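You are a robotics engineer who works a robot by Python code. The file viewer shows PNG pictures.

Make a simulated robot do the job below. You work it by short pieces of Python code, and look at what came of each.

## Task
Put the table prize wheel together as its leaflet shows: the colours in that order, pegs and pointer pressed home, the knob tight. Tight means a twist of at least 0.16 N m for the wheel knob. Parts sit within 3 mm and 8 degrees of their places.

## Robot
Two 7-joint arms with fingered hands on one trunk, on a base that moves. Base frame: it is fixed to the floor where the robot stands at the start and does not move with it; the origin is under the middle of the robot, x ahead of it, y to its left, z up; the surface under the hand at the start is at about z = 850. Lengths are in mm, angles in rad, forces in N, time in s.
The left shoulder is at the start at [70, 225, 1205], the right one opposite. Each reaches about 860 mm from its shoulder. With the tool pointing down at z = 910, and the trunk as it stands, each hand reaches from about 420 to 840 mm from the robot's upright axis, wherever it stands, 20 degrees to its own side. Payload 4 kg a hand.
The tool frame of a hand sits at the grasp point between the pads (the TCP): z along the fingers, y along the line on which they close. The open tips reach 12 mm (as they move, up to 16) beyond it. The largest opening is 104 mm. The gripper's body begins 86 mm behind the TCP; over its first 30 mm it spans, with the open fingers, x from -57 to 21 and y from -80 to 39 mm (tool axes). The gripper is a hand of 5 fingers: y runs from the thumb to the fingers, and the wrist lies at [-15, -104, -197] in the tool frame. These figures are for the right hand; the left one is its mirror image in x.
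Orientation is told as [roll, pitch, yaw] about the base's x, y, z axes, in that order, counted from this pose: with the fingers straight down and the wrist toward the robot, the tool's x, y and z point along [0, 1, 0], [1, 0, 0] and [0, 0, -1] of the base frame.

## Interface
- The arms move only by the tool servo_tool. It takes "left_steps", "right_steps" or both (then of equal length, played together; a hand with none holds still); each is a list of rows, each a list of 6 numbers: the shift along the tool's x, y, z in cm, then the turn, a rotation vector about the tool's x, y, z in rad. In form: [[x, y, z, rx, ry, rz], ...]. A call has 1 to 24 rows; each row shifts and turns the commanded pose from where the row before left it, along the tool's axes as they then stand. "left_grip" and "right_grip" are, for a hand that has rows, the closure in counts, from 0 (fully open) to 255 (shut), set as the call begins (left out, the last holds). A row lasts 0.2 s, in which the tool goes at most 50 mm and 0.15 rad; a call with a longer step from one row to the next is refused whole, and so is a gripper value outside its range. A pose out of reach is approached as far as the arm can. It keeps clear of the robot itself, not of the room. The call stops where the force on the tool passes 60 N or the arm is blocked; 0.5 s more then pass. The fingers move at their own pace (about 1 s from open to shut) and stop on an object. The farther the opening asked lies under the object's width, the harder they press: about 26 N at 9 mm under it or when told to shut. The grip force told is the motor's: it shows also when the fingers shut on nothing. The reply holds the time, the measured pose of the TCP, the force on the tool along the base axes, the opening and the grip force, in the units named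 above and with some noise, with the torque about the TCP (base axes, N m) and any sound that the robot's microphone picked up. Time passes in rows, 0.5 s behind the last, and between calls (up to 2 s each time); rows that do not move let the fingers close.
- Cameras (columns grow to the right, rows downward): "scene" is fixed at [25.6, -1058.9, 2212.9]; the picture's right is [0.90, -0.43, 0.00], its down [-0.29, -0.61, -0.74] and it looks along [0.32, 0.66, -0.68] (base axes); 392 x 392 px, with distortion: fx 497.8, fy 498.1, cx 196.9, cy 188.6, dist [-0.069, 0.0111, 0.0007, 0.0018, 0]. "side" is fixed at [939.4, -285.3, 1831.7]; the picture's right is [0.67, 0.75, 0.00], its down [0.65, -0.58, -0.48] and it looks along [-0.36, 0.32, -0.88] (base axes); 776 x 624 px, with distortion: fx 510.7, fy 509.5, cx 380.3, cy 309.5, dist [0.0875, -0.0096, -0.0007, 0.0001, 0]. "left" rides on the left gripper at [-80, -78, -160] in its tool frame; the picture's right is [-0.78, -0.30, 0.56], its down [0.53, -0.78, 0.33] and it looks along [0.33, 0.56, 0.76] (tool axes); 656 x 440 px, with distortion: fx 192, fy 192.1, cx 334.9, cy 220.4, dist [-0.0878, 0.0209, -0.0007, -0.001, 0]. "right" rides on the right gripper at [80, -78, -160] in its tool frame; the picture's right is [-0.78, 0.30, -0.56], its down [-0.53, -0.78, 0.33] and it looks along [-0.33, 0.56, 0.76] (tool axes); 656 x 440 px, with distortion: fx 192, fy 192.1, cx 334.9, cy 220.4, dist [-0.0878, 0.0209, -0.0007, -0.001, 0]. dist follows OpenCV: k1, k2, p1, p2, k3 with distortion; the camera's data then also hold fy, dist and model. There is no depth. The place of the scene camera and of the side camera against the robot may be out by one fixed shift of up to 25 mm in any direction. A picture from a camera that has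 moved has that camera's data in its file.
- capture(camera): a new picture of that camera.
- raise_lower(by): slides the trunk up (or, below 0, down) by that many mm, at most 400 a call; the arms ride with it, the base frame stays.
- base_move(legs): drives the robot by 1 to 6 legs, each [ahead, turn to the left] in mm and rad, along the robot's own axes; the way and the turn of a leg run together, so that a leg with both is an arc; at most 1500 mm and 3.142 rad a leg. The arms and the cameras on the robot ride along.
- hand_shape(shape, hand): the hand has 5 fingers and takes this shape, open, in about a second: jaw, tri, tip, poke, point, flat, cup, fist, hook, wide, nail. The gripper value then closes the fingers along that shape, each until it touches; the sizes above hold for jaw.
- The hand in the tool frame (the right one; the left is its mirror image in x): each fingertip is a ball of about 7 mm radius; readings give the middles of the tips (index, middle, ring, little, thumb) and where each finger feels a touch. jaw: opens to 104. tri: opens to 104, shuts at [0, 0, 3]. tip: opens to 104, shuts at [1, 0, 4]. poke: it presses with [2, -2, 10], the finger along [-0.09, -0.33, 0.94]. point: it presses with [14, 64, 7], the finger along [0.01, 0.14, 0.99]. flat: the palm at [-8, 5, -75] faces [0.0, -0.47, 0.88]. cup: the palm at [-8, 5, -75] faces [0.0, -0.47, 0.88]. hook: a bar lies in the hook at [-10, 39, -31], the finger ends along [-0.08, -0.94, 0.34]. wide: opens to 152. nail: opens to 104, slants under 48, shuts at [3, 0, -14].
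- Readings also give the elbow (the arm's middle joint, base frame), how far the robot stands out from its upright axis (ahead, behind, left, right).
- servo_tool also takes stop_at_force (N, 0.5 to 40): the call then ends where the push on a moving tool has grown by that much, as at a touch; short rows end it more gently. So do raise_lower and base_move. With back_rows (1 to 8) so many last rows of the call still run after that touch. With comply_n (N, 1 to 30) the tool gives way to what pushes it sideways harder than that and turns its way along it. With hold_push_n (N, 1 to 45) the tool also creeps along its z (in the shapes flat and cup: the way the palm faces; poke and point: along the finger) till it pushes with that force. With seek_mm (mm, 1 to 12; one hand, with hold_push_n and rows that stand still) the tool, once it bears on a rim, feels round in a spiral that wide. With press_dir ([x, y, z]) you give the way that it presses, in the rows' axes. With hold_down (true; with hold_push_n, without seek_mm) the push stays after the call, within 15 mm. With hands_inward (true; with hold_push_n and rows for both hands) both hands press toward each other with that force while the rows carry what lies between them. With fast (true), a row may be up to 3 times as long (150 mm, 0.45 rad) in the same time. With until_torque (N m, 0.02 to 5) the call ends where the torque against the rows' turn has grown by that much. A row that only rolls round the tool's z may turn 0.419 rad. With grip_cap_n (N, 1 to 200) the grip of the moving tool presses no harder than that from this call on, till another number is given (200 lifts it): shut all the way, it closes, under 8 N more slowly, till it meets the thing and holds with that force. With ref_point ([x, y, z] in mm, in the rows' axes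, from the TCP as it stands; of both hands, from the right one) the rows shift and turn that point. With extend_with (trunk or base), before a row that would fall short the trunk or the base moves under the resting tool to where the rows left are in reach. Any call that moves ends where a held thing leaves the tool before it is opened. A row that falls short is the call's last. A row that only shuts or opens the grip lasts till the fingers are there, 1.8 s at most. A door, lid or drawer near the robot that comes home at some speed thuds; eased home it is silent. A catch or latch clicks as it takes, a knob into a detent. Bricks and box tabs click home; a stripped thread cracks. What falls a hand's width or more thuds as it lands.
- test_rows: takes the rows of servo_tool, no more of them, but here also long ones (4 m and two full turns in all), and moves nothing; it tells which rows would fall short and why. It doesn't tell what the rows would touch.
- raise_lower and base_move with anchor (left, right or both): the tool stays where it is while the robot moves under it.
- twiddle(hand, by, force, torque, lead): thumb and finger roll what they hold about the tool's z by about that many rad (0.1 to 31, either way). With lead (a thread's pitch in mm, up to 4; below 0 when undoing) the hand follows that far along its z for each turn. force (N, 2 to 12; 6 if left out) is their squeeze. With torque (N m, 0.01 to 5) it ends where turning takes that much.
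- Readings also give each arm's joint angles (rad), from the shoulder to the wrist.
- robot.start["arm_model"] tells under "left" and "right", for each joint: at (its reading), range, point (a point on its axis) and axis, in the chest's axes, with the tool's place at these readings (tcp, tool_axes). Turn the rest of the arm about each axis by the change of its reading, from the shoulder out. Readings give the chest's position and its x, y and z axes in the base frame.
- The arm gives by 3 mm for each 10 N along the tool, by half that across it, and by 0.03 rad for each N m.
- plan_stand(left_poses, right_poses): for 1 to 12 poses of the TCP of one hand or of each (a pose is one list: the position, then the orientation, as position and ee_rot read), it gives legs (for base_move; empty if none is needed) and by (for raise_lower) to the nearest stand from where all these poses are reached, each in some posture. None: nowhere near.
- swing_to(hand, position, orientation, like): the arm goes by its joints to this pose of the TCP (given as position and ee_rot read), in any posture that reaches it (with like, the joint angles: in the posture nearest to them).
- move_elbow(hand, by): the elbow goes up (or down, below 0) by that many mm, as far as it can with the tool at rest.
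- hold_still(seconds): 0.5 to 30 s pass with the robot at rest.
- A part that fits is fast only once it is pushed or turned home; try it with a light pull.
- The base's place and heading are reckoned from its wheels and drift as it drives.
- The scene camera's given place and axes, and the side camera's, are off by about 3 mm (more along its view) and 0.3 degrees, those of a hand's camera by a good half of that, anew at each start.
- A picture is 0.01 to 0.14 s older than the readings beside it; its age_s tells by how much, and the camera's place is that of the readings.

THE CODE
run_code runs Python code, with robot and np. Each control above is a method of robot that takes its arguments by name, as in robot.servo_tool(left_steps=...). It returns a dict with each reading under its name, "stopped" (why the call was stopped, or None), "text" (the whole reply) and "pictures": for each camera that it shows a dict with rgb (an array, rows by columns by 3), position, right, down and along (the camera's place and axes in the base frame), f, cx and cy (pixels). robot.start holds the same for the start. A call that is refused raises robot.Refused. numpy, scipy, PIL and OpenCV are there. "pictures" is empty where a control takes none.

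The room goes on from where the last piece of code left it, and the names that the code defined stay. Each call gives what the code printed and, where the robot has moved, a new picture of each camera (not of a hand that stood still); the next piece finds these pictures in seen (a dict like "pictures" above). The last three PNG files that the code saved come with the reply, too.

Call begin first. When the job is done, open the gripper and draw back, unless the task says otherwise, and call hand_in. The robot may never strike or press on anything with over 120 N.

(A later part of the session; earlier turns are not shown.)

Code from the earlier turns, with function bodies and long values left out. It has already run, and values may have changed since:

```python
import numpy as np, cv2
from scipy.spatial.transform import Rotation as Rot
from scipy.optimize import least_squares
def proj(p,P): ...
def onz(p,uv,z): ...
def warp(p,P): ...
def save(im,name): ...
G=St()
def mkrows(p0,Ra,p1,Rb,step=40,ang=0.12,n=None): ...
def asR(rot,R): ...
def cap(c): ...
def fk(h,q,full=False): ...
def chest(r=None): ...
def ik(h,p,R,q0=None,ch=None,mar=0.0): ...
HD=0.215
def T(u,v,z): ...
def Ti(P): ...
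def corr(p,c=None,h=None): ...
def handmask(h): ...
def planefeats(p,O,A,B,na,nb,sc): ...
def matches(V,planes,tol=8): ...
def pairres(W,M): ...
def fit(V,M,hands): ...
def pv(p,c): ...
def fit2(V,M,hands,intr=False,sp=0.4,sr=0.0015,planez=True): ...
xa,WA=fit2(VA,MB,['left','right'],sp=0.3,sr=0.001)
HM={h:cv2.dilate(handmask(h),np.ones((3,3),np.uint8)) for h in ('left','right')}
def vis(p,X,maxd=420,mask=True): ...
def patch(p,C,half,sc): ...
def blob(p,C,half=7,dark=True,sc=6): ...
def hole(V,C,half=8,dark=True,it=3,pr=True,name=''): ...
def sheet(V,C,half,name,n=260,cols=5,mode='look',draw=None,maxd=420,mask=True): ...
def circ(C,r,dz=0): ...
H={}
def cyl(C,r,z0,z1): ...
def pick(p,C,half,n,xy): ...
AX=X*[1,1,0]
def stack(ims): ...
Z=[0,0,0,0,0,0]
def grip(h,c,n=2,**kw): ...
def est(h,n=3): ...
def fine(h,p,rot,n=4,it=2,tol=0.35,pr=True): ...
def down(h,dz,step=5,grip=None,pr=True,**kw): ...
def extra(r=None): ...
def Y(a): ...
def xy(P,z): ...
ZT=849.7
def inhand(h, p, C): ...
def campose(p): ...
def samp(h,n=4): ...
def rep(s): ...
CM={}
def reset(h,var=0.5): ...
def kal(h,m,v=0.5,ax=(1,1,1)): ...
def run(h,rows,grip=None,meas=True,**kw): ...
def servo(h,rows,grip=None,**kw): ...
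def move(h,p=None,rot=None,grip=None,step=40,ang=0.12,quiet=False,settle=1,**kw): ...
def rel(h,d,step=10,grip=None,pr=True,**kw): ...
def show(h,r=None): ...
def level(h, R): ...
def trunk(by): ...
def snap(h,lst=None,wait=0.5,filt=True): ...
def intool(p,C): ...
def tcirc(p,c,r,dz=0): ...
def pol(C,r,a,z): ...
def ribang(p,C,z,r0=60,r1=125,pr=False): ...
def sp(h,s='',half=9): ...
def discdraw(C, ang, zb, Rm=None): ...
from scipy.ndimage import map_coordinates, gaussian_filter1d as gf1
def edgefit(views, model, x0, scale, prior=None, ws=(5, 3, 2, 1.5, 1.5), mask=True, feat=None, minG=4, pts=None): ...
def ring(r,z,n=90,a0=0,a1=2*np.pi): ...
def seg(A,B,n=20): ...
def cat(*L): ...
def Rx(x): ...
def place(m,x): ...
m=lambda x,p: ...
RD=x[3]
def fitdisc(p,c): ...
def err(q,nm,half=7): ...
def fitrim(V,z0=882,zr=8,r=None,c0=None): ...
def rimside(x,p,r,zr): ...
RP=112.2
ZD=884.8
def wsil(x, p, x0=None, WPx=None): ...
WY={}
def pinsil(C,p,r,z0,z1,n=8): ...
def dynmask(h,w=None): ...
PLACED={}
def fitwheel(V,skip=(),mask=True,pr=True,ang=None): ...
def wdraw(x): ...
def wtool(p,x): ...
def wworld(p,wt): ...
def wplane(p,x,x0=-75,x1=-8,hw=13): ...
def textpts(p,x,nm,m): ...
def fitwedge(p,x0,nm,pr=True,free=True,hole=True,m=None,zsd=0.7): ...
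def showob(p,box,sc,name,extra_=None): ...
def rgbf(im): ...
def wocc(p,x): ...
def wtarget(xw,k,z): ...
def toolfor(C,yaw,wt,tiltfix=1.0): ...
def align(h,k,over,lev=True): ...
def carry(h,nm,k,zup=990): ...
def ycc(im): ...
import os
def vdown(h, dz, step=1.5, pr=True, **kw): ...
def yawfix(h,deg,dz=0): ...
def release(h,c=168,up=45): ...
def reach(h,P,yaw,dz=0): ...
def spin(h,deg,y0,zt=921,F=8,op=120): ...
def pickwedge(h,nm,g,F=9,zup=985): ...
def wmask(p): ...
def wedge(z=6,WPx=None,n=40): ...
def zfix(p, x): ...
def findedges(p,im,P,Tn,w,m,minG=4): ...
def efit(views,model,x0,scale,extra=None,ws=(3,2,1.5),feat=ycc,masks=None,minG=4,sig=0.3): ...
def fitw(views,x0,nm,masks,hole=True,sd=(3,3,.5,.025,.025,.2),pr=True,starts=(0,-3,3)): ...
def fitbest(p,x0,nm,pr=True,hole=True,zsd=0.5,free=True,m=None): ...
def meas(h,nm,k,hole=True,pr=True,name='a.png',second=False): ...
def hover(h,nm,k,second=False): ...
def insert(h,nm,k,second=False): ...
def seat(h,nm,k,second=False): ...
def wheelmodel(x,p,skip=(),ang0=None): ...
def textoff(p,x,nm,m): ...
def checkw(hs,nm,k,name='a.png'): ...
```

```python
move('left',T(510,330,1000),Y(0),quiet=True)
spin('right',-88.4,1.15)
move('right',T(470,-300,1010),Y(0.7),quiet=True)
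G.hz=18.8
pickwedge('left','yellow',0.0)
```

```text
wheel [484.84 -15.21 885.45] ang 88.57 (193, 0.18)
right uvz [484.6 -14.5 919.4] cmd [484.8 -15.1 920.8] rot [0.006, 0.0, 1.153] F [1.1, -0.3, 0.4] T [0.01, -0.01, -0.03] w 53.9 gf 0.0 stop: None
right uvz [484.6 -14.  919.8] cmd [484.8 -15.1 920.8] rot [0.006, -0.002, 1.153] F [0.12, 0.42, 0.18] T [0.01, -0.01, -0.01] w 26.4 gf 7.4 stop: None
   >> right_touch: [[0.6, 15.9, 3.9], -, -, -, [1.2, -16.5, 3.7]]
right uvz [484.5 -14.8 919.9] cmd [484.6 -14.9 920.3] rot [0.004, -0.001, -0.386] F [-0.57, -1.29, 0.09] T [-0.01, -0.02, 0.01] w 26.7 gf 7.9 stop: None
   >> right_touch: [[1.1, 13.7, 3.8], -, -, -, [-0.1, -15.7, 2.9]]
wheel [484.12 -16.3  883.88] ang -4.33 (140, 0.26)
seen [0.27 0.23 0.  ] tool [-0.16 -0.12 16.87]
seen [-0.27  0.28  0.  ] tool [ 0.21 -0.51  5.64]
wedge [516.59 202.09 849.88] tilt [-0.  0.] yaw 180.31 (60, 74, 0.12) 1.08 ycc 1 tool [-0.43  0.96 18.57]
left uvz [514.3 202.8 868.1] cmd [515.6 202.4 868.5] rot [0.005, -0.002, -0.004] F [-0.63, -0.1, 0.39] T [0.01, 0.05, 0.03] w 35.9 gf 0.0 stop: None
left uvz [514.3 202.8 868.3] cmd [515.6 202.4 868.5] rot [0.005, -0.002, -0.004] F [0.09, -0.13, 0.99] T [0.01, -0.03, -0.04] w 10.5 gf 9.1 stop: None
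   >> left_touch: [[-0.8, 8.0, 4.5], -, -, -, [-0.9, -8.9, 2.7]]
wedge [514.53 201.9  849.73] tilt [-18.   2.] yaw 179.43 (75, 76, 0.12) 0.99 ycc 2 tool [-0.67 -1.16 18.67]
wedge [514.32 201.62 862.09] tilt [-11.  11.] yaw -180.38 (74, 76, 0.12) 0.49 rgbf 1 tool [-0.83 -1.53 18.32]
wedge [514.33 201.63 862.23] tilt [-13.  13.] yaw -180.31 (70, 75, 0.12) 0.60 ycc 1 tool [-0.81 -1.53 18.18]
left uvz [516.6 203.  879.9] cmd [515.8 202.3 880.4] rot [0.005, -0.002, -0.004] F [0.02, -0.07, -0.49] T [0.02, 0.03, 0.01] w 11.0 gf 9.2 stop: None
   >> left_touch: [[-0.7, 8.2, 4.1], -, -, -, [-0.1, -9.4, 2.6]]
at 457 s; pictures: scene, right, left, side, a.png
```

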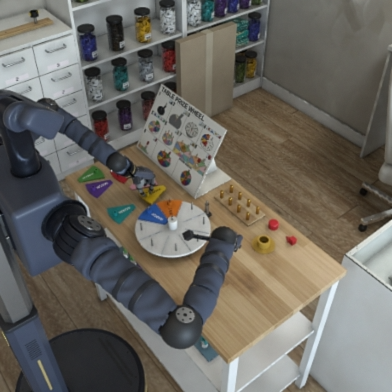

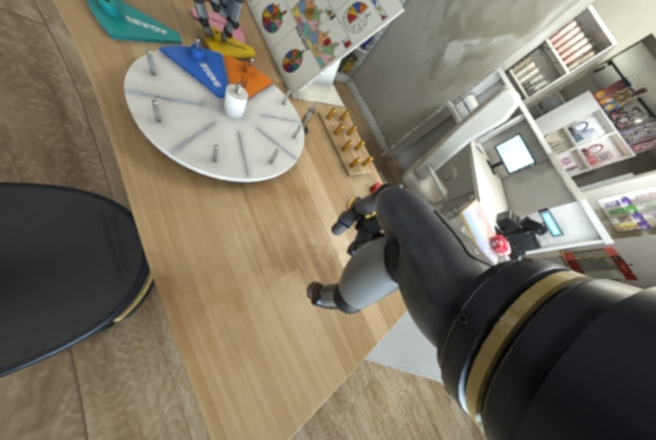

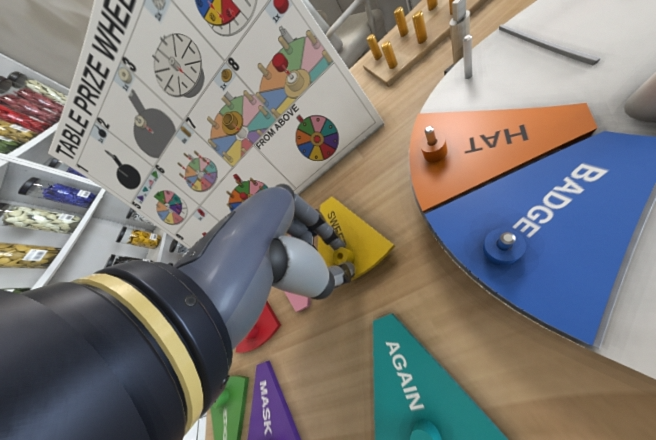

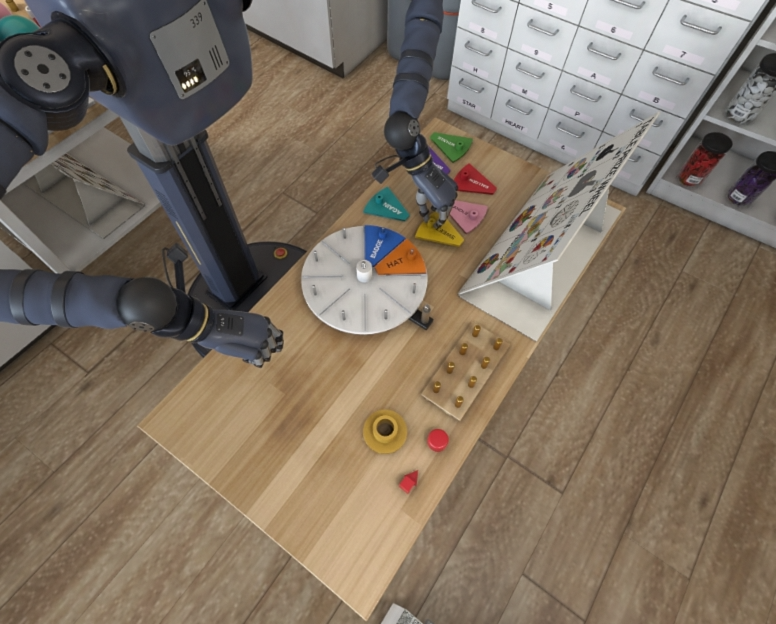

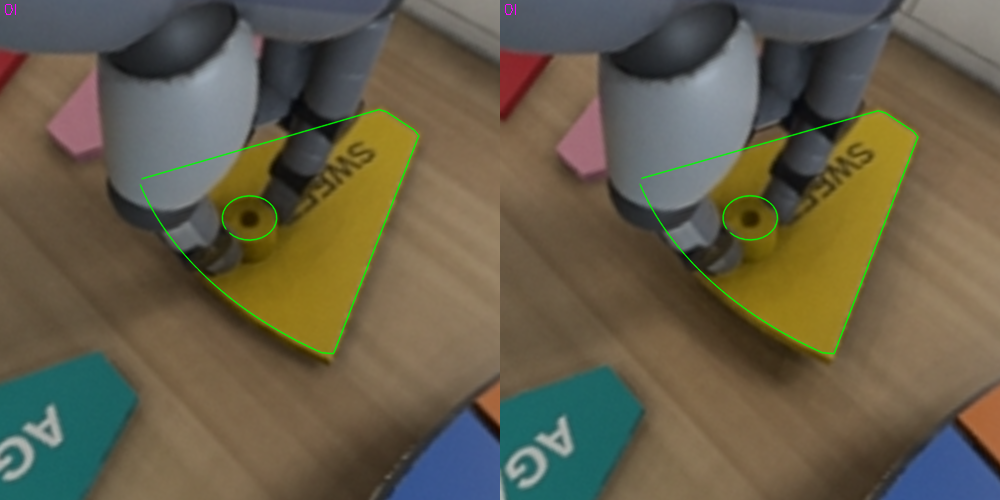

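```python
def lab(a):
    a=np.asarray(a,np.float32)+5; return a/a.sum(-1,keepdims=True)
COL={}
for nm in WY:
    x=np.r_[H[nm][:2],ZT,0,0,WY[nm]]; pts=x[:3]+np.array([[-5,22,6],[-5,-22,6],[-30,18,6],[-30,-18,6]])@Rx(x).T
    COL[nm]=np.median([lab(warp(p,pts[None])[0]).mean(0) for p in WA if all(vis(p,q,400) for q in pts)],0)
COL[None]=np.array([.34,.335,.325])
def coarse(p,m=None,pr=True):
    m=HM[p['hand']] if m is None else m
    a=np.radians(np.arange(0,360,0.5)); r=np.r_[60:96:3,124:131:3]; P=pol(AX,r[:,None],a[None,:],ZD+14); c=lab(warp(p,P))
    uv=np.nan_to_num(proj(p,P).astype(np.float32),nan=-10); ok=cv2.remap(255-m,uv[...,0],uv[...,1],cv2.INTER_NEAREST)>0
    dist=np.array([(np.minimum(np.linalg.norm(c-COL[PLACED.get(k)],axis=-1),0.2)*ok).sum(0) for k in range(8)])
    sec=((np.arange(720)+45)//90)%8
    cost=np.array([dist[np.roll(sec,s),np.arange(720)].sum() for s in range(720)]); s=cost.argmin()*0.5; s=(s+180)%360-180
    if pr: print('coarse',s)
    return s
def findwheel(p,m=None,skip=(),pr=True):
    s=coarse(p,m,pr); best=None
    for da in (0,-1.5,1.5):
        x=fitwheel([p],skip,True if m is None else m,False,s+da); sc=(G.fit[1]+0.15)/G.fit[0]**2
        if best is None or sc<best[0]: best=(sc,x)
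    xw=fitwheel([p],skip,True if m is None else m,pr,best[1][3]); G.ang=xw[3]; return xw
pr_=snap('right'); findwheel(pr_)
def nbmask(p,xw,k):
    m=np.zeros((440,656),np.uint8)
    for kk,s in (((k-1)%8,1),((k+1)%8,-1)):
        if kk in PLACED:
            C,yaw=wtarget(xw,kk,xw[2]+8); W=place(wedge(6),np.r_[C,0,0,yaw])[0]; W=W[40:80] if s==1 else W[88:]
            cv2.polylines(m,[np.nan_to_num(proj(p,W)).astype(np.int32)],False,255,7)
    return m
def meas(h,nm,k,hole=True,pr=True,name='a.png',second=False):
    p=snap(h); x0=zfix(p,wworld(p,G.wt)); xw=fitwheel([p],skip=(k,),mask=wocc(p,x0),pr=pr); G.ang=xw[3]; V=[p];Ms=[np.maximum(wmask(p),nbmask(p,xw,k))]
    if second:
        o='left' if h=='right' else 'right'; q=snap(o,wait=0); mo=np.maximum(wocc(q,x0),HM[o]); xo=fitwheel([q],skip=(k,),mask=mo,pr=pr)
        q['position']=q['position']+xw[:3]-xo[:3]; V.append(q); mm=np.maximum(HM[o],nbmask(q,xw,k))
        tp_,tR_=p['tp'],p['tR']; pts=np.array([[a,b,c] for a in (-11,11) for b,c in ((-28,8),(26,12),(-50,-60),(50,-60))]); cv2.fillPoly(mm,[cv2.convexHull(np.nan_to_num(proj(q,tp_+pts@tR_.T)).clip(-3000,3000).astype(np.int32))],255); Ms.append(mm)
    x=fitw(V,x0,nm,Ms,hole,pr=pr,sd=(3,3,.5,.025,.025,.2) if hole else (.4,.4,.4,.012,.012,.1)); G.wt=wtool(p,x)
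    C,yaw=wtarget(xw,k,x[2]); dy=(np.degrees(x[5]-yaw)+180)%360-180; G.off=(np.linalg.norm((x[:3]-C)[:2]),dy,x[2]-xw[2]-8,np.linalg.norm(x[3:5]))
    print('  off uv',Ti(x[:3]-C)[:2],'dyaw %.2f'%dy,'over disc %.1f'%(x[2]-xw[2]-8))
    save(np.hstack([sheet([q],x[:3]+Rx(x)@[-25,0,0],85,None,n=700,mask=False,draw=wdraw(x)) for q in V]),name)
    G.m=(p,x,xw); return p,x,xw
def hover(h,nm,k,second=False):
    align(h,k,37); meas(h,nm,k,second=second)
    for i in range(2):
        if G.off[0]>0.9 or abs(G.off[1])>3 or G.off[3]>0.03: align(h,k,36); meas(h,nm,k,second=second)
G.hz=18.5
carry('left','yellow',3); meas('left','yellow',3); hover('left','yellow',3)
```

```text
coarse 16.0
wheel [484.13 -14.74 884.85] ang 15.14 (179, 0.17)
left uvz [387.   40.9 965.5] cmd [387.6  40.4 965.9] rot [0.014, -0.021, -0.519] F [0.3, -0.1, -0.8] T [0.03, -0.01, 0.01] w 11.0 gf 9.2 stop: None
   >> left_touch: [[-1.0, 7.5, 3.9], -, -, -, [-0.2, -8.8, 2.5]]
wheel [484.31 -14.28 884.65] ang 15.28 (134, 0.07)
wedge [386.57  40.39 947.3 ] tilt [22.  9.] yaw 150.71 (74, 74, 0.12) 0.23 ycc 1 tool [-0.6  -1.03 18.63]
  off uv [-0.3  -0.96] dyaw 0.43 over disc 54.7
wheel [484.39 -14.65 883.78] ang 15.31 (133, 0.16)
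wedge [386.9   41.14 929.51] tilt [10.  1.] yaw 150.22 (73, 74, 0.13) 0.33 ycc 0 tool [-0.44 -0.79 18.75]
  off uv [-0.02  0.22] dyaw -0.09 over disc 37.7
at 464 s; pictures: scene, left, side, a.png
```

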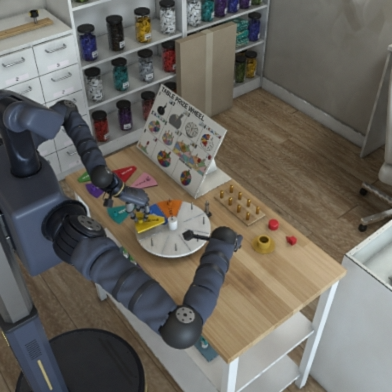

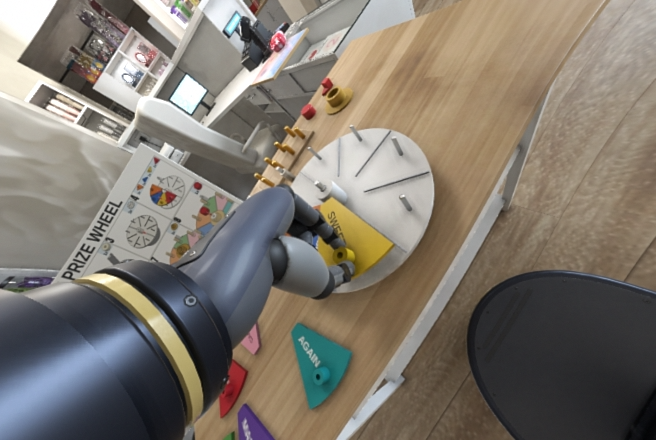

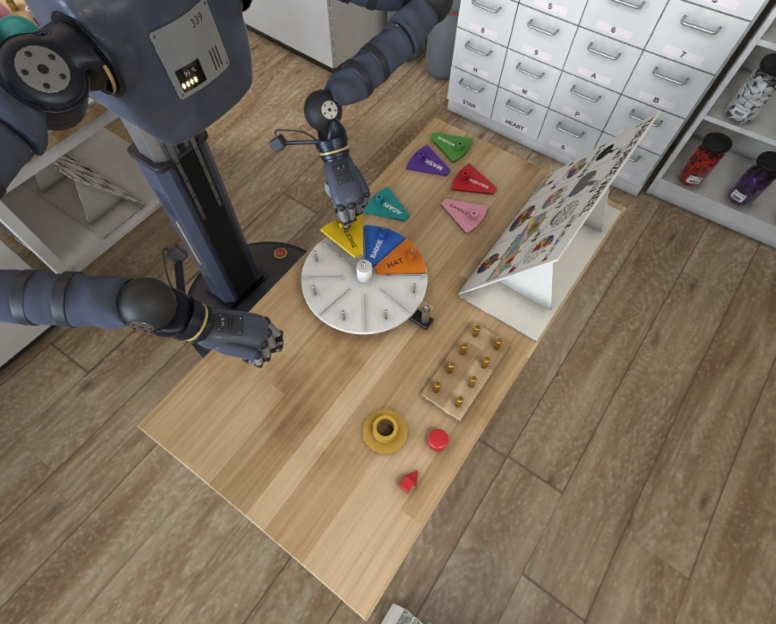

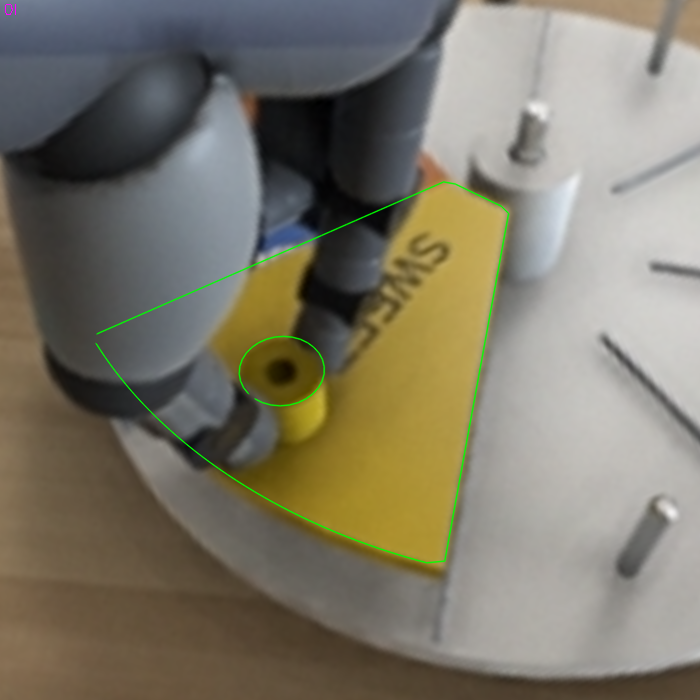

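```python
ok=insert('left','yellow',3)
if ok: seat('left','yellow',3)
if ok and G.off[2]<1.5:
    release('left'); PLACED[3]='yellow'; move('left',T(470,170,990),Y(-0.8),quiet=True); checkw(['right','left'],'yellow',3,'b.png')
```

```text
left uvz [388.4  40.8 931.6] cmd [387.5  41.4 931.5] rot [-0.005, -0.032, -0.528] F [-0.8, 0.2, 0.6] T [0.0, -0.03, -0.01] w 9.3 gf 9.2 stop: None
   >> left_touch: [[-1.1, 8.4, 5.0], -, -, -, [0.3, -9.4, 3.6]]
wheel [483.38 -14.53 884.47] ang 15.05 (135, 0.17)
wedge [386.5   41.44 913.01] tilt [29. 23.] yaw 150.46 (74, 74, 0.13) 0.39 ycc 1 tool [-0.34 -1.42 18.78]
  off uv [ 0.33 -0.04] dyaw 0.41 over disc 20.5
left uvz [387.6  42.1 919.2] cmd [387.4  41.5 918.4] rot [-0.005, -0.032, -0.529] F [0.5, 0.0, -0.1] T [-0.03, 0.04, -0.03] w 9.2 gf 9.4 stop: None
   >> left_touch: [[-0.9, 7.7, 5.5], -, -, -, [-0.1, -9.2, 4.4]]
wheel [483.49 -15.14 884.94] ang 14.86 (137, 0.14)
wedge [385.91  41.23 899.95] tilt [24.  1.] yaw 147.35 (68, 69, 0.14) 0.88 ycc 2 tool [-0.85 -1.67 18.39]
  off uv [-0.56  0.04] dyaw -2.51 over disc 7.0
  off uv [-0.27  0.43] dyaw 1.61 over disc 7.8
  off uv [-0.44  0.45] dyaw 0.27 over disc 6.7
left uvz [387.8  41.3 910.7] cmd [387.4  41.7 909.9] rot [0.002, -0.033, -0.515] F [-0.4, 0.8, 2.7] T [0.02, 0.0, 0.0] w 11.9 gf 9.2 stop: None
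   >> left_touch: [[-1.2, 8.8, 3.4], -, -, -, [-0.1, -9.7, 4.1]]
wheel [483.72 -16.67 886.2 ] ang 15.04 (145, 0.17)
wedge [386.24  39.54 891.52] tilt [ 15. -14.] yaw 150.00 (64, 68, 0.12) 0.62 ycc 1 tool [-0.45 -1.32 18.39]
  off uv [-0.28  0.18] dyaw -0.03 over disc -2.7
left uvz [387.8  41.3 910.8] cmd [387.1  39.6 909.9] rot [0.002, -0.033, -0.515] F [0.49, 0.19, 1.81] T [-0.04, 0.04, 0.0] w 11.9 gf 9.0 stop: None
   >> left_touch: [[-1.5, 8.8, 4.4], -, -, -, [-1.3, -9.8, 3.3]]
wheel [484.1  -14.4  887.04] ang 14.89 (198, 0.22)
   text offsets [[-1.0, 3.0], [-1.0, 3.0], [-1.3, 3.3]]
Traceback (most recent call last):
  File "code64", line 5, in <module>
    release('left'); PLACED[3]='yellow'; move('left',T(470,170,990),Y(-0.8),quiet=True); checkw(['right','left'],'yellow',3,'b.png')
                                                                                         ~~~~~~^^^^^^^^^^^^^^^^^^^^^^^^^^^^^^^^^^^^^
  File "code61", line 19, in checkw
    ims.append(sheet([p],x[:3]+Rx(x)@[-25,0,0],85,None,n=700,mask=False,draw=wdraw(x)))
               ~~~~~^^^^^^^^^^^^^^^^^^^^^^^^^^^^^^^^^^^^^^^^^^^^^^^^^^^^^^^^^^^^^^^^^^
  File "code13", line 55, in sheet
    while len(ims)%cols: ims.append(np.zeros((n,n,3),np.uint8))
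          ~~~~~~~~^~~~~
ZeroDivisionError: integer modulo by zero
at 481 s; pictures: scene, left, side, a.png
```

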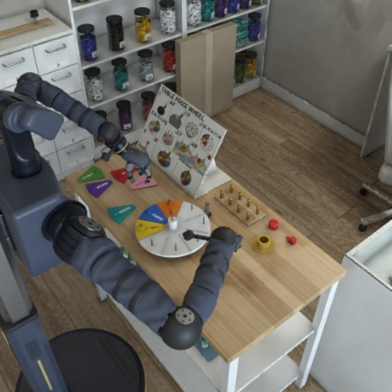

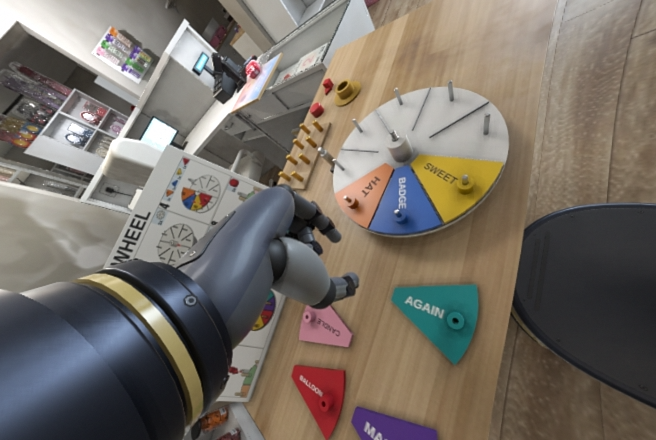

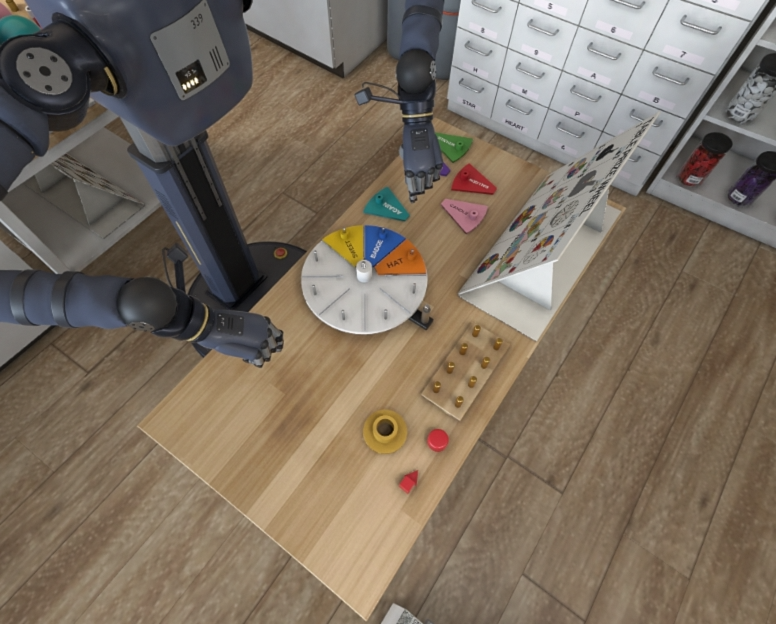

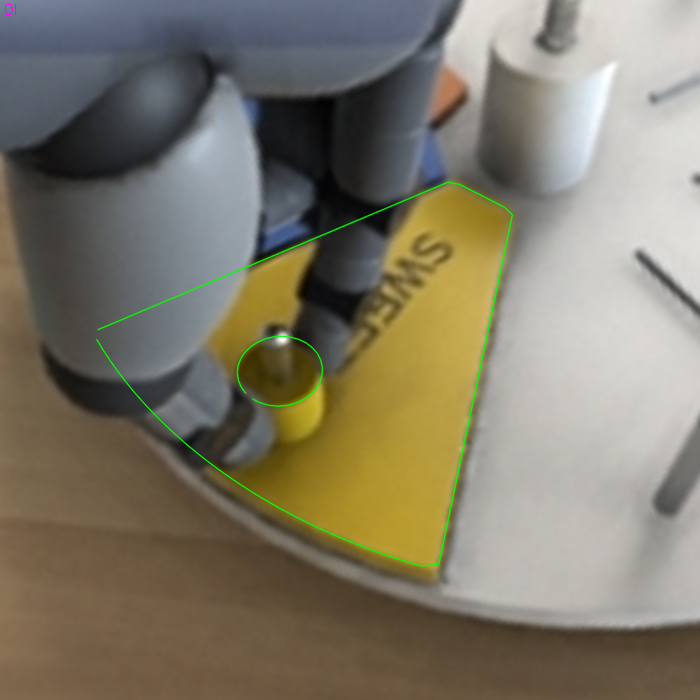

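```python
def Wf(xw,r,deg,z):
    # point on the wheel: radius, angle from pin 0, height over the disc's underside
    a=np.radians(xw[3]+np.asarray(deg,float))+HD; r=np.asarray(r,float); z=np.asarray(z,float); a,r,z=np.broadcast_arrays(a,r,z)
    L=np.stack([r*np.cos(a),r*np.sin(a),z],-1)
    return L@Wt(xw).T+np.array(xw[:3])
def Wt(xw): return Rot.from_rotvec([xw[4],xw[5],0]).as_matrix() if len(xw)>4 else np.eye(3)
PEGS=set(); G.cap=False
def axsil(A,B,p,r,n):
    s=np.cross(B-A,A-p['position']); s/=np.linalg.norm(s); return cat(seg(A+s*r,B+s*r,n),seg(A-s*r,B-s*r,n))
def wheelmodel(x,p,xs,skip=()):
    a=np.arange(0,360,2.)-x[3]; P=Wf(x,RD,a,8); Tn=Wf(x,RD,a+0.1,8)-P; Tn/=np.linalg.norm(Tn,axis=1,keepdims=True)
    a0=np.arange(0,360,2.)-xs[3]; P0=Wf(xs,RD,a0,8); f=((p['position']-P0)[:,:2]*(P0-xs[:3])[:,:2]).sum(1)/RD
    sec=((a0+22.5)//45).astype(int)%8; pl=np.array([s in PLACED for s in sec])
    k=(f<-4)&~pl; L=[(P[k],Tn[k])]
    k=(f<-8)&pl&(abs((a0+22.5)%45-22.5)<19); L.append((Wf(x,133,a,14)[k],Tn[k]))
    k=(f>25); L.append((Wf(x,RD,a,0)[k],Tn[k]))
    for k in range(8):
        if k in skip: continue
        if k in PEGS: L.append(axsil(Wf(x,RP,45*k,34),Wf(x,RP,45*k,56),p,6,8))
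        elif k in PLACED: L.append(axsil(Wf(x,RP,45*k,31),Wf(x,RP,45*k,38),p,3,4))
        else: L.append(axsil(Wf(x,RP,45*k,11),Wf(x,RP,45*k,37),p,3,8))
    return cat(*L)
G.tilt=np.zeros(2)
def fitwheel(V,skip=(),mask=True,pr=True,ang=None):
    x0=np.r_[AX[:2],ZD,G.ang if ang is None else ang,G.tilt]; Ms=[HM[p['hand']] if mask is True else mask for p in V]
    sd=np.array([1.5,1.5,1.0,5,.01,.01]); p=V[0]
    xi=x0; tp=[]
    x=efit(V,lambda y,q,xs:wheelmodel(y,q,xs,skip),xi,[1,1,1,1,.01,.01],lambda y:(y-x0)/sd,(3,2),rgbf,Ms)
    for q,m in zip(V,Ms):
        for k,nm in PLACED.items():
            if k in skip: continue
            xk=wpose(x,k)
            if vis(q,xk[:3]+Rx(xk)@[-40,0,6],420,False):
                try: tp+=[(q,k,L,uv) for L,uv in textpts(q,xk,nm,m)]
                except Exception: pass
    def ex(y):
        r=[(y-x0)/sd]
        for q,k,L,uv in tp:
            d=(proj(q,Wf(y,RP+L[0],45*k,14))-uv)/0.6; r.append(np.sign(d)*np.sqrt(np.log1p(d*d)))
        return np.concatenate(r)
    x=efit(V,lambda y,q,xs:wheelmodel(y,q,xs,skip),x,[1,1,1,1,.01,.01],ex,(1.5,1.3),rgbf,Ms)
    if pr: print('wheel',Ti(x[:3]),'ang %.2f'%x[3],'tilt',(x[4:]*1000).round(0),G.fit,len(tp))
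    return x
def wpose(xw,k,over=0): return np.r_[Wf(xw,RP,45*k,8+over),xw[4],xw[5],np.radians(xw[3]+45*k)]
def wtarget(xw,k,z):
    xw=np.r_[xw,0,0][:6] if len(xw)<6 else xw
    b=Wf(xw,RP,45*k,8); return Wf(xw,RP,45*k,8+min(z-b[2],33))*[1,1,0]+[0,0,z],np.radians(xw[3]+45*k)
def checkw(hs,nm,k,name='a.png'):
    ims=[]
    for h in hs:
        p=snap(h); xw=fitwheel([p],pr=True); x=wpose(xw,k); G.tilt=xw[4:].copy()
        print('   text offsets',textoff(p,x,nm,HM[h]))
        ims.append(sheet([p],x[:3]+Rx(x)@[-25,0,0],85,None,n=700,mask=False,maxd=700,draw=wdraw(x)))
    G.ang=xw[3]; save(np.hstack(ims),name)
checkw(['right','left'],'yellow',3); checkw(['right','left'],'yellow',3)
```

```text
wheel [483.84 -15.58 885.03] ang 14.93 tilt [-6. -6.] (253, 265, 0.17) 2
   text offsets [[0.2, -1.0], [0.1, -0.8]]
wheel [482.66 -15.15 884.96] ang 14.94 tilt [-8. -5.] (260, 260, 0.07) 10
   text offsets [[-0.5, 0.3], [-0.4, 0.3], [-0.3, 0.2], [-0.3, 0.3]]
wheel [483.76 -15.6  885.08] ang 14.95 tilt [-6. -5.] (255, 265, 0.18) 2
   text offsets [[0.1, -1.0], [0.1, -0.8]]
wheel [483.38 -14.95 884.77] ang 15.03 tilt [-6. -6.] (259, 260, 0.08) 10
   text offsets [[-0.5, 0.3], [-0.4, 0.3], [-0.3, 0.2], [-0.3, 0.3]]
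at 483 s; pictures: scene, side, a.png
```

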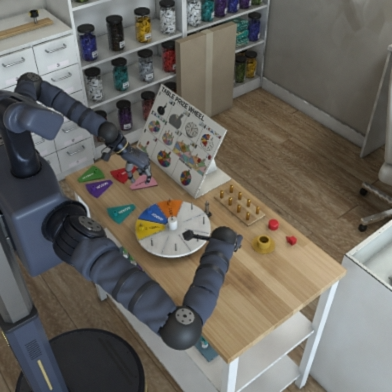

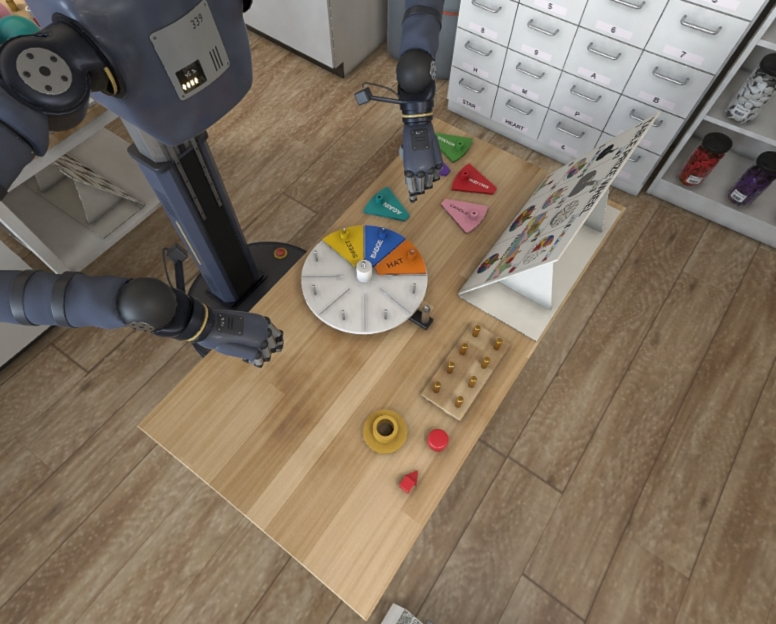

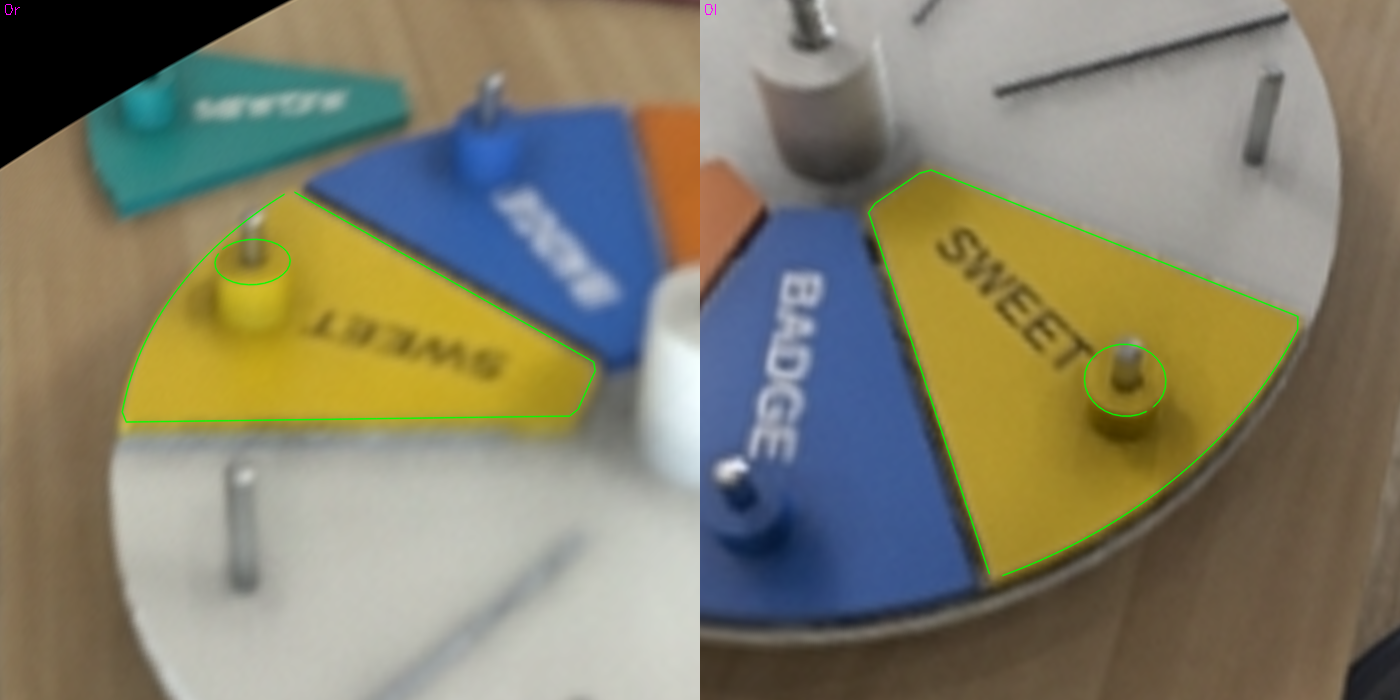

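```python
def align(h,k,over,lev=True):
    p,x,xw=G.m; zb=Wf(xw,RP,45*k,8)[2]; C,yaw=wtarget(xw,k,zb+over); P,R=toolfor(C,yaw,G.wt)
    CM[h][1]=p['tR'].copy(); CM[h][0]=p['tp'].copy()
    move(h,P,R,step=6,ang=0.03,quiet=True)
def meas(h,nm,k,hole=True,pr=True,name='a.png',second=False):
    p=snap(h); x0=zfix(p,wworld(p,G.wt)); xw=fitwheel([p],skip=(k,),mask=wocc(p,x0),pr=pr); G.ang=xw[3]; V=[p];Ms=[np.maximum(wmask(p),nbmask(p,xw,k))]
    x=fitw(V,x0,nm,Ms,hole,pr=pr,sd=(3,3,.5,.025,.025,.2) if hole else (.4,.4,.4,.012,.012,.1)); G.wt=wtool(p,x)
    C,yaw=wtarget(xw,k,x[2]); dy=(np.degrees(x[5]-yaw)+180)%360-180; ov=x[2]-Wf(xw,RP,45*k,8)[2]; G.off=(np.linalg.norm((x[:3]-C)[:2]),dy,ov,np.linalg.norm(x[3:5]))
    print('  off uv',Ti(x[:3]-C)[:2],'dyaw %.2f'%dy,'over disc %.1f'%ov)
    save(np.hstack([sheet([q],x[:3]+Rx(x)@[-25,0,0],85,None,n=600,mask=False,draw=wdraw(x)) for q in V]),name)
    G.m=(p,x,xw); return p,x,xw
G.hz=18.6
pickwedge('left','red',0.0); os.replace('a.png','b.png')
carry('left','red',4); meas('left','red',4); hover('left','red',4)
```

```text
seen [1.13 0.12 0.  ] tool [-0.28  1.   19.55]
seen [ 0.84 -0.16  0.  ] tool [-0.35  0.04  5.77]
wedge [494.45 383.11 849.73] tilt [-0.  1.] yaw 185.34 (69, 71, 0.12) 0.37 ycc 0 tool [ 0.14 -1.3  19.21]
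left uvz [496.7 382.1 869. ] cmd [495.6 382.9 869. ] rot [0.003, -0.008, 0.002] F [0.08, 0.16, 0.09] T [0.02, -0.01, 0.05] w 36.3 gf 0.0 stop: None
left uvz [496.7 382.2 869. ] cmd [495.6 382.9 869. ] rot [0.003, -0.008, 0.002] F [-0.02, 0.03, -0.32] T [-0.01, -0.01, 0.01] w 13.7 gf 9.4 stop: None
   >> left_touch: [[-0.8, 7.9, 3.9], -, -, -, [-0.5, -8.6, 2.1]]
wedge [495.11 382.8  849.95] tilt [-7.  8.] yaw 182.75 (72, 72, 0.12) 0.18 ycc 1 tool [-0.17 -0.63 19.  ]
wedge [494.58 382.64 862.5 ] tilt [-4. 25.] yaw -177.65 (72, 72, 0.12) 0.36 ycc 1 tool [-0.19 -1.07 18.64]
wedge [494.54 382.65 862.7 ] tilt [-1. 29.] yaw -177.64 (72, 72, 0.06) 0.24 ycc 1 tool [-0.19 -1.11 18.43]
left uvz [495.  383.  881.1] cmd [495.5 382.8 881.1] rot [0.003, -0.008, 0.002] F [-0.05, 0.1, -0.27] T [0.01, 0.01, -0.03] w 14.1 gf 9.1 stop: None
   >> left_touch: [[-1.5, 7.8, 3.5], -, -, -, [-0.1, -8.7, 3.4]]
left uvz [375.  -44.8 965.3] cmd [375.5 -44.5 965.9] rot [-0.001, -0.04, 0.226] F [-0.1, 0.7, -0.8] T [0.0, 0.03, -0.02] w 12.9 gf 8.8 stop: None
   >> left_touch: [[-1.1, 7.9, 4.1], -, -, -, [0.1, -8.2, 2.6]]
wheel [483.36 -14.62 884.9 ] ang 15.07 tilt [-8. -3.] (172, 173, 0.08) 0
wedge [375.08 -45.55 947.72] tilt [ -4. -10.] yaw -164.12 (72, 72, 0.11) 0.38 ycc 1 tool [-0.52 -1.25 18.23]
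  off uv [ 0.11 -2.1 ] dyaw 0.82 over disc 54.7
wheel [483.59 -15.63 884.7 ] ang 14.85 tilt [-7. -3.] (169, 171, 0.08) 0
wedge [375.4  -44.16 930.17] tilt [-12.  -9.] yaw -164.93 (73, 73, 0.13) 0.50 ycc 0 tool [-0.99 -1.47 18.04]
  off uv [ 0.33 -0.06] dyaw 0.22 over disc 37.4
at 507 s; pictures: scene, left, side, b.png, a.png
```

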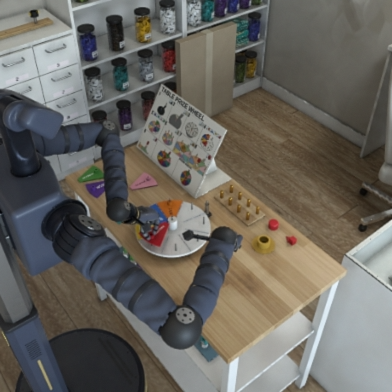

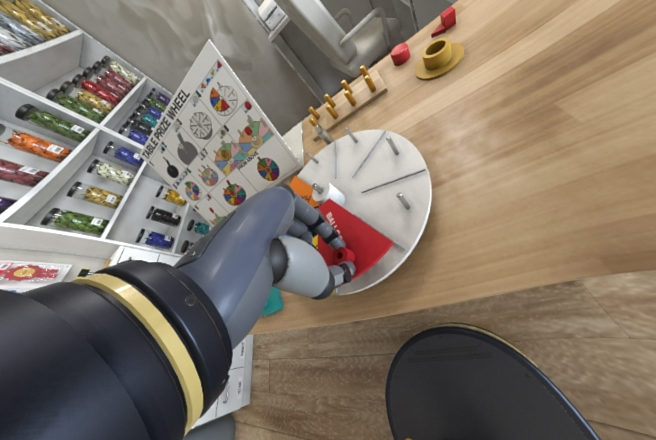

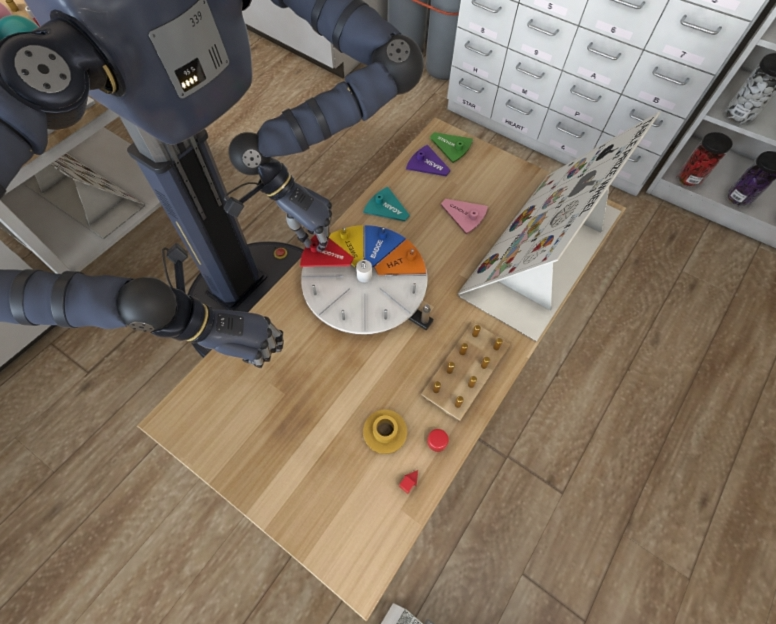

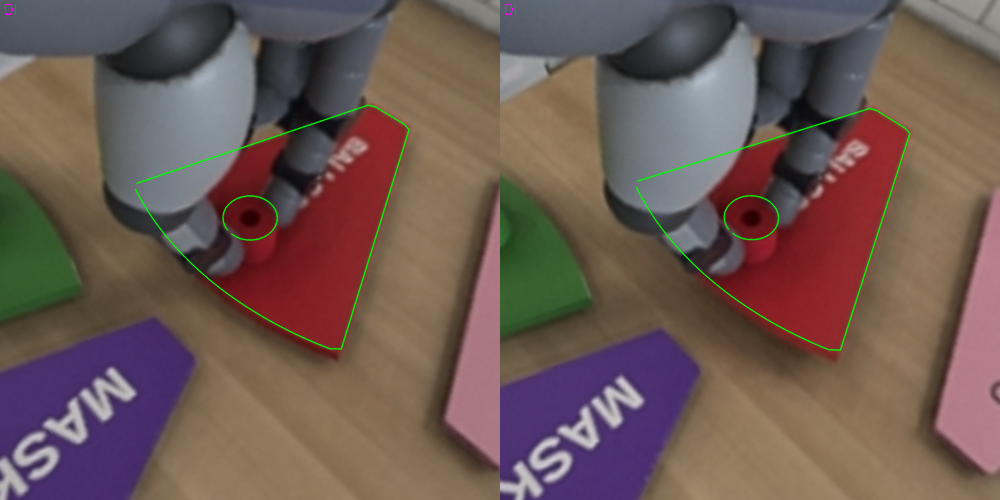

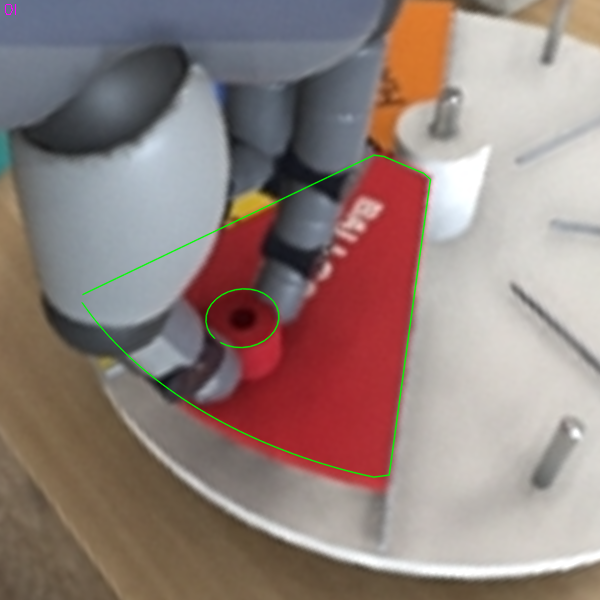

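```python
def drag(h,deg,c=None):
    c=xy(AX if c is None else c,0); n=int(np.ceil(abs(deg)/3)); p,R=CM[h][0].copy(),CM[h][1].copy(); rows=[]
    Rz=Rot.from_rotvec([0,0,np.radians(deg/n)]).as_matrix()
    for i in range(n):
        p2=c+Rz@(p-c); R2=Rz@R; rows+=mkrows(p,R,p2,R2,n=1); p,R=p2,R2
    rows+=[Z]*2
    for i in range(0,len(rows),24):
        r=run(h,rows[i:i+24],stop_at_force=8)
        if r['stopped']: break
    show(h); G.ang+=deg
ok=insert('left','red',4)
if ok: seat('left','red',4)
if ok and G.off[2]<1.2:
    vdown('left',-0.7,1,pr=False); drag('left',-60,G.m[2])
    release('left'); PLACED[4]='red'; move('left',T(470,170,990),Y(-0.8),quiet=True); findwheel(snap('left')); checkw(['right','left'],'red',4,'b.png')
```

```text
left uvz [377.3 -44.3 931.1] cmd [376.2 -43.3 931.7] rot [0.005, -0.035, 0.208] F [-2.0, -0.8, 0.5] T [-0.02, 0.03, 0.0] w 12.9 gf 8.5 stop: None
   >> left_touch: [[-0.8, 7.8, 2.9], -, -, -, [-0.4, -10.0, 3.3]]
wheel [483.41 -15.27 884.66] ang 15.03 tilt [-3. -3.] (169, 174, 0.07) 0
wedge [375.36 -44.66 913.48] tilt [-16.  -1.] yaw -165.06 (74, 74, 0.13) 0.62 ycc 1 tool [-1.13 -1.79 18.11]
  off uv [ 0.38 -0.39] dyaw -0.10 over disc 21.0
left uvz [376.3 -42.4 917.1] cmd [376.3 -43.3 917.6] rot [0.005, -0.035, 0.208] F [0.1, -0.2, -1.3] T [-0.02, 0.02, 0.0] w 12.9 gf 9.2 stop: None
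   >> left_touch: [[-1.0, 8.0, 4.2], -, -, -, [-1.6, -8.9, 3.6]]
wheel [483.67 -15.42 884.59] ang 14.96 tilt [-3. -1.] (158, 163, 0.07) 0
wedge [375.75 -45.07 898.99] tilt [ -3. -10.] yaw -165.09 (69, 69, 0.11) 0.55 ycc 1 tool [-1.6  -1.72 18.64]
  off uv [ 0.48 -0.73] dyaw -0.05 over disc 6.3
left uvz [376.8 -43.  908.8] cmd [376.5 -43.4 908.8] rot [0.005, -0.035, 0.21] F [-1.0, -0.4, 1.5] T [-0.02, 0.03, -0.02] w 13.0 gf 9.2 stop: stopped in row 9 (left hand): the force on the tool changed by as much as was asked; the commanded pose now lies on the row's line, as far along as the tool got
   >> left_touch: [[-1.0, 8.4, 4.0], -, -, -, [-1.0, -8.9, 4.3]]
wheel [483.71 -15.49 884.42] ang 15.07 tilt [  0. -12.] (154, 155, 0.07) 0
wedge [375.96 -45.7  891.45] tilt [  3. -12.] yaw -164.79 (66, 70, 0.14) 0.64 ycc 1 tool [-2.16 -1.63 18.58]
  off uv [ 0.69 -1.05] dyaw 0.15 over disc 0.2
left uvz [376.8 -43.1 908.8] cmd [376.5 -43.5 910.1] rot [0.005, -0.035, 0.208] F [-0.16, -0.61, 0.71] T [-0.01, 0.01, -0.01] w 13.0 gf 8.6 stop: None
   >> left_touch: [[-0.7, 7.9, 3.9], -, -, -, [-1.4, -9.1, 4.3]]
left uvz [406.6  64.  911.3] cmd [406.3  63.6 911.1] rot [0.005, -0.033, -0.832] F [0.28, 0.1, -0.25] T [0.0, 0.01, -0.01] w 12.3 gf 9.0 stop: None
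   >> left_touch: [[-1.5, 8.3, 3.3], -, -, -, [-1.2, -9.0, 3.3]]
coarse -44.5
wheel [484.62 -14.87 884.59] ang -45.12 tilt [-1.  0.] (241, 246, 0.08) 14
wheel [483.73 -15.27 884.64] ang -45.12 tilt [-3. -2.] (242, 255, 0.14) 0
   text offsets [[-0.1, -1.2]]
wheel [484.66 -14.91 884.58] ang -45.12 tilt [-1.  0.] (243, 246, 0.08) 14
   text offsets [[-0.6, -0.0], [-0.6, -0.1], [-0.6, -0.2], [-0.6, -0.3]]
at 528 s; pictures: scene, left, side, a.png, b.png
```

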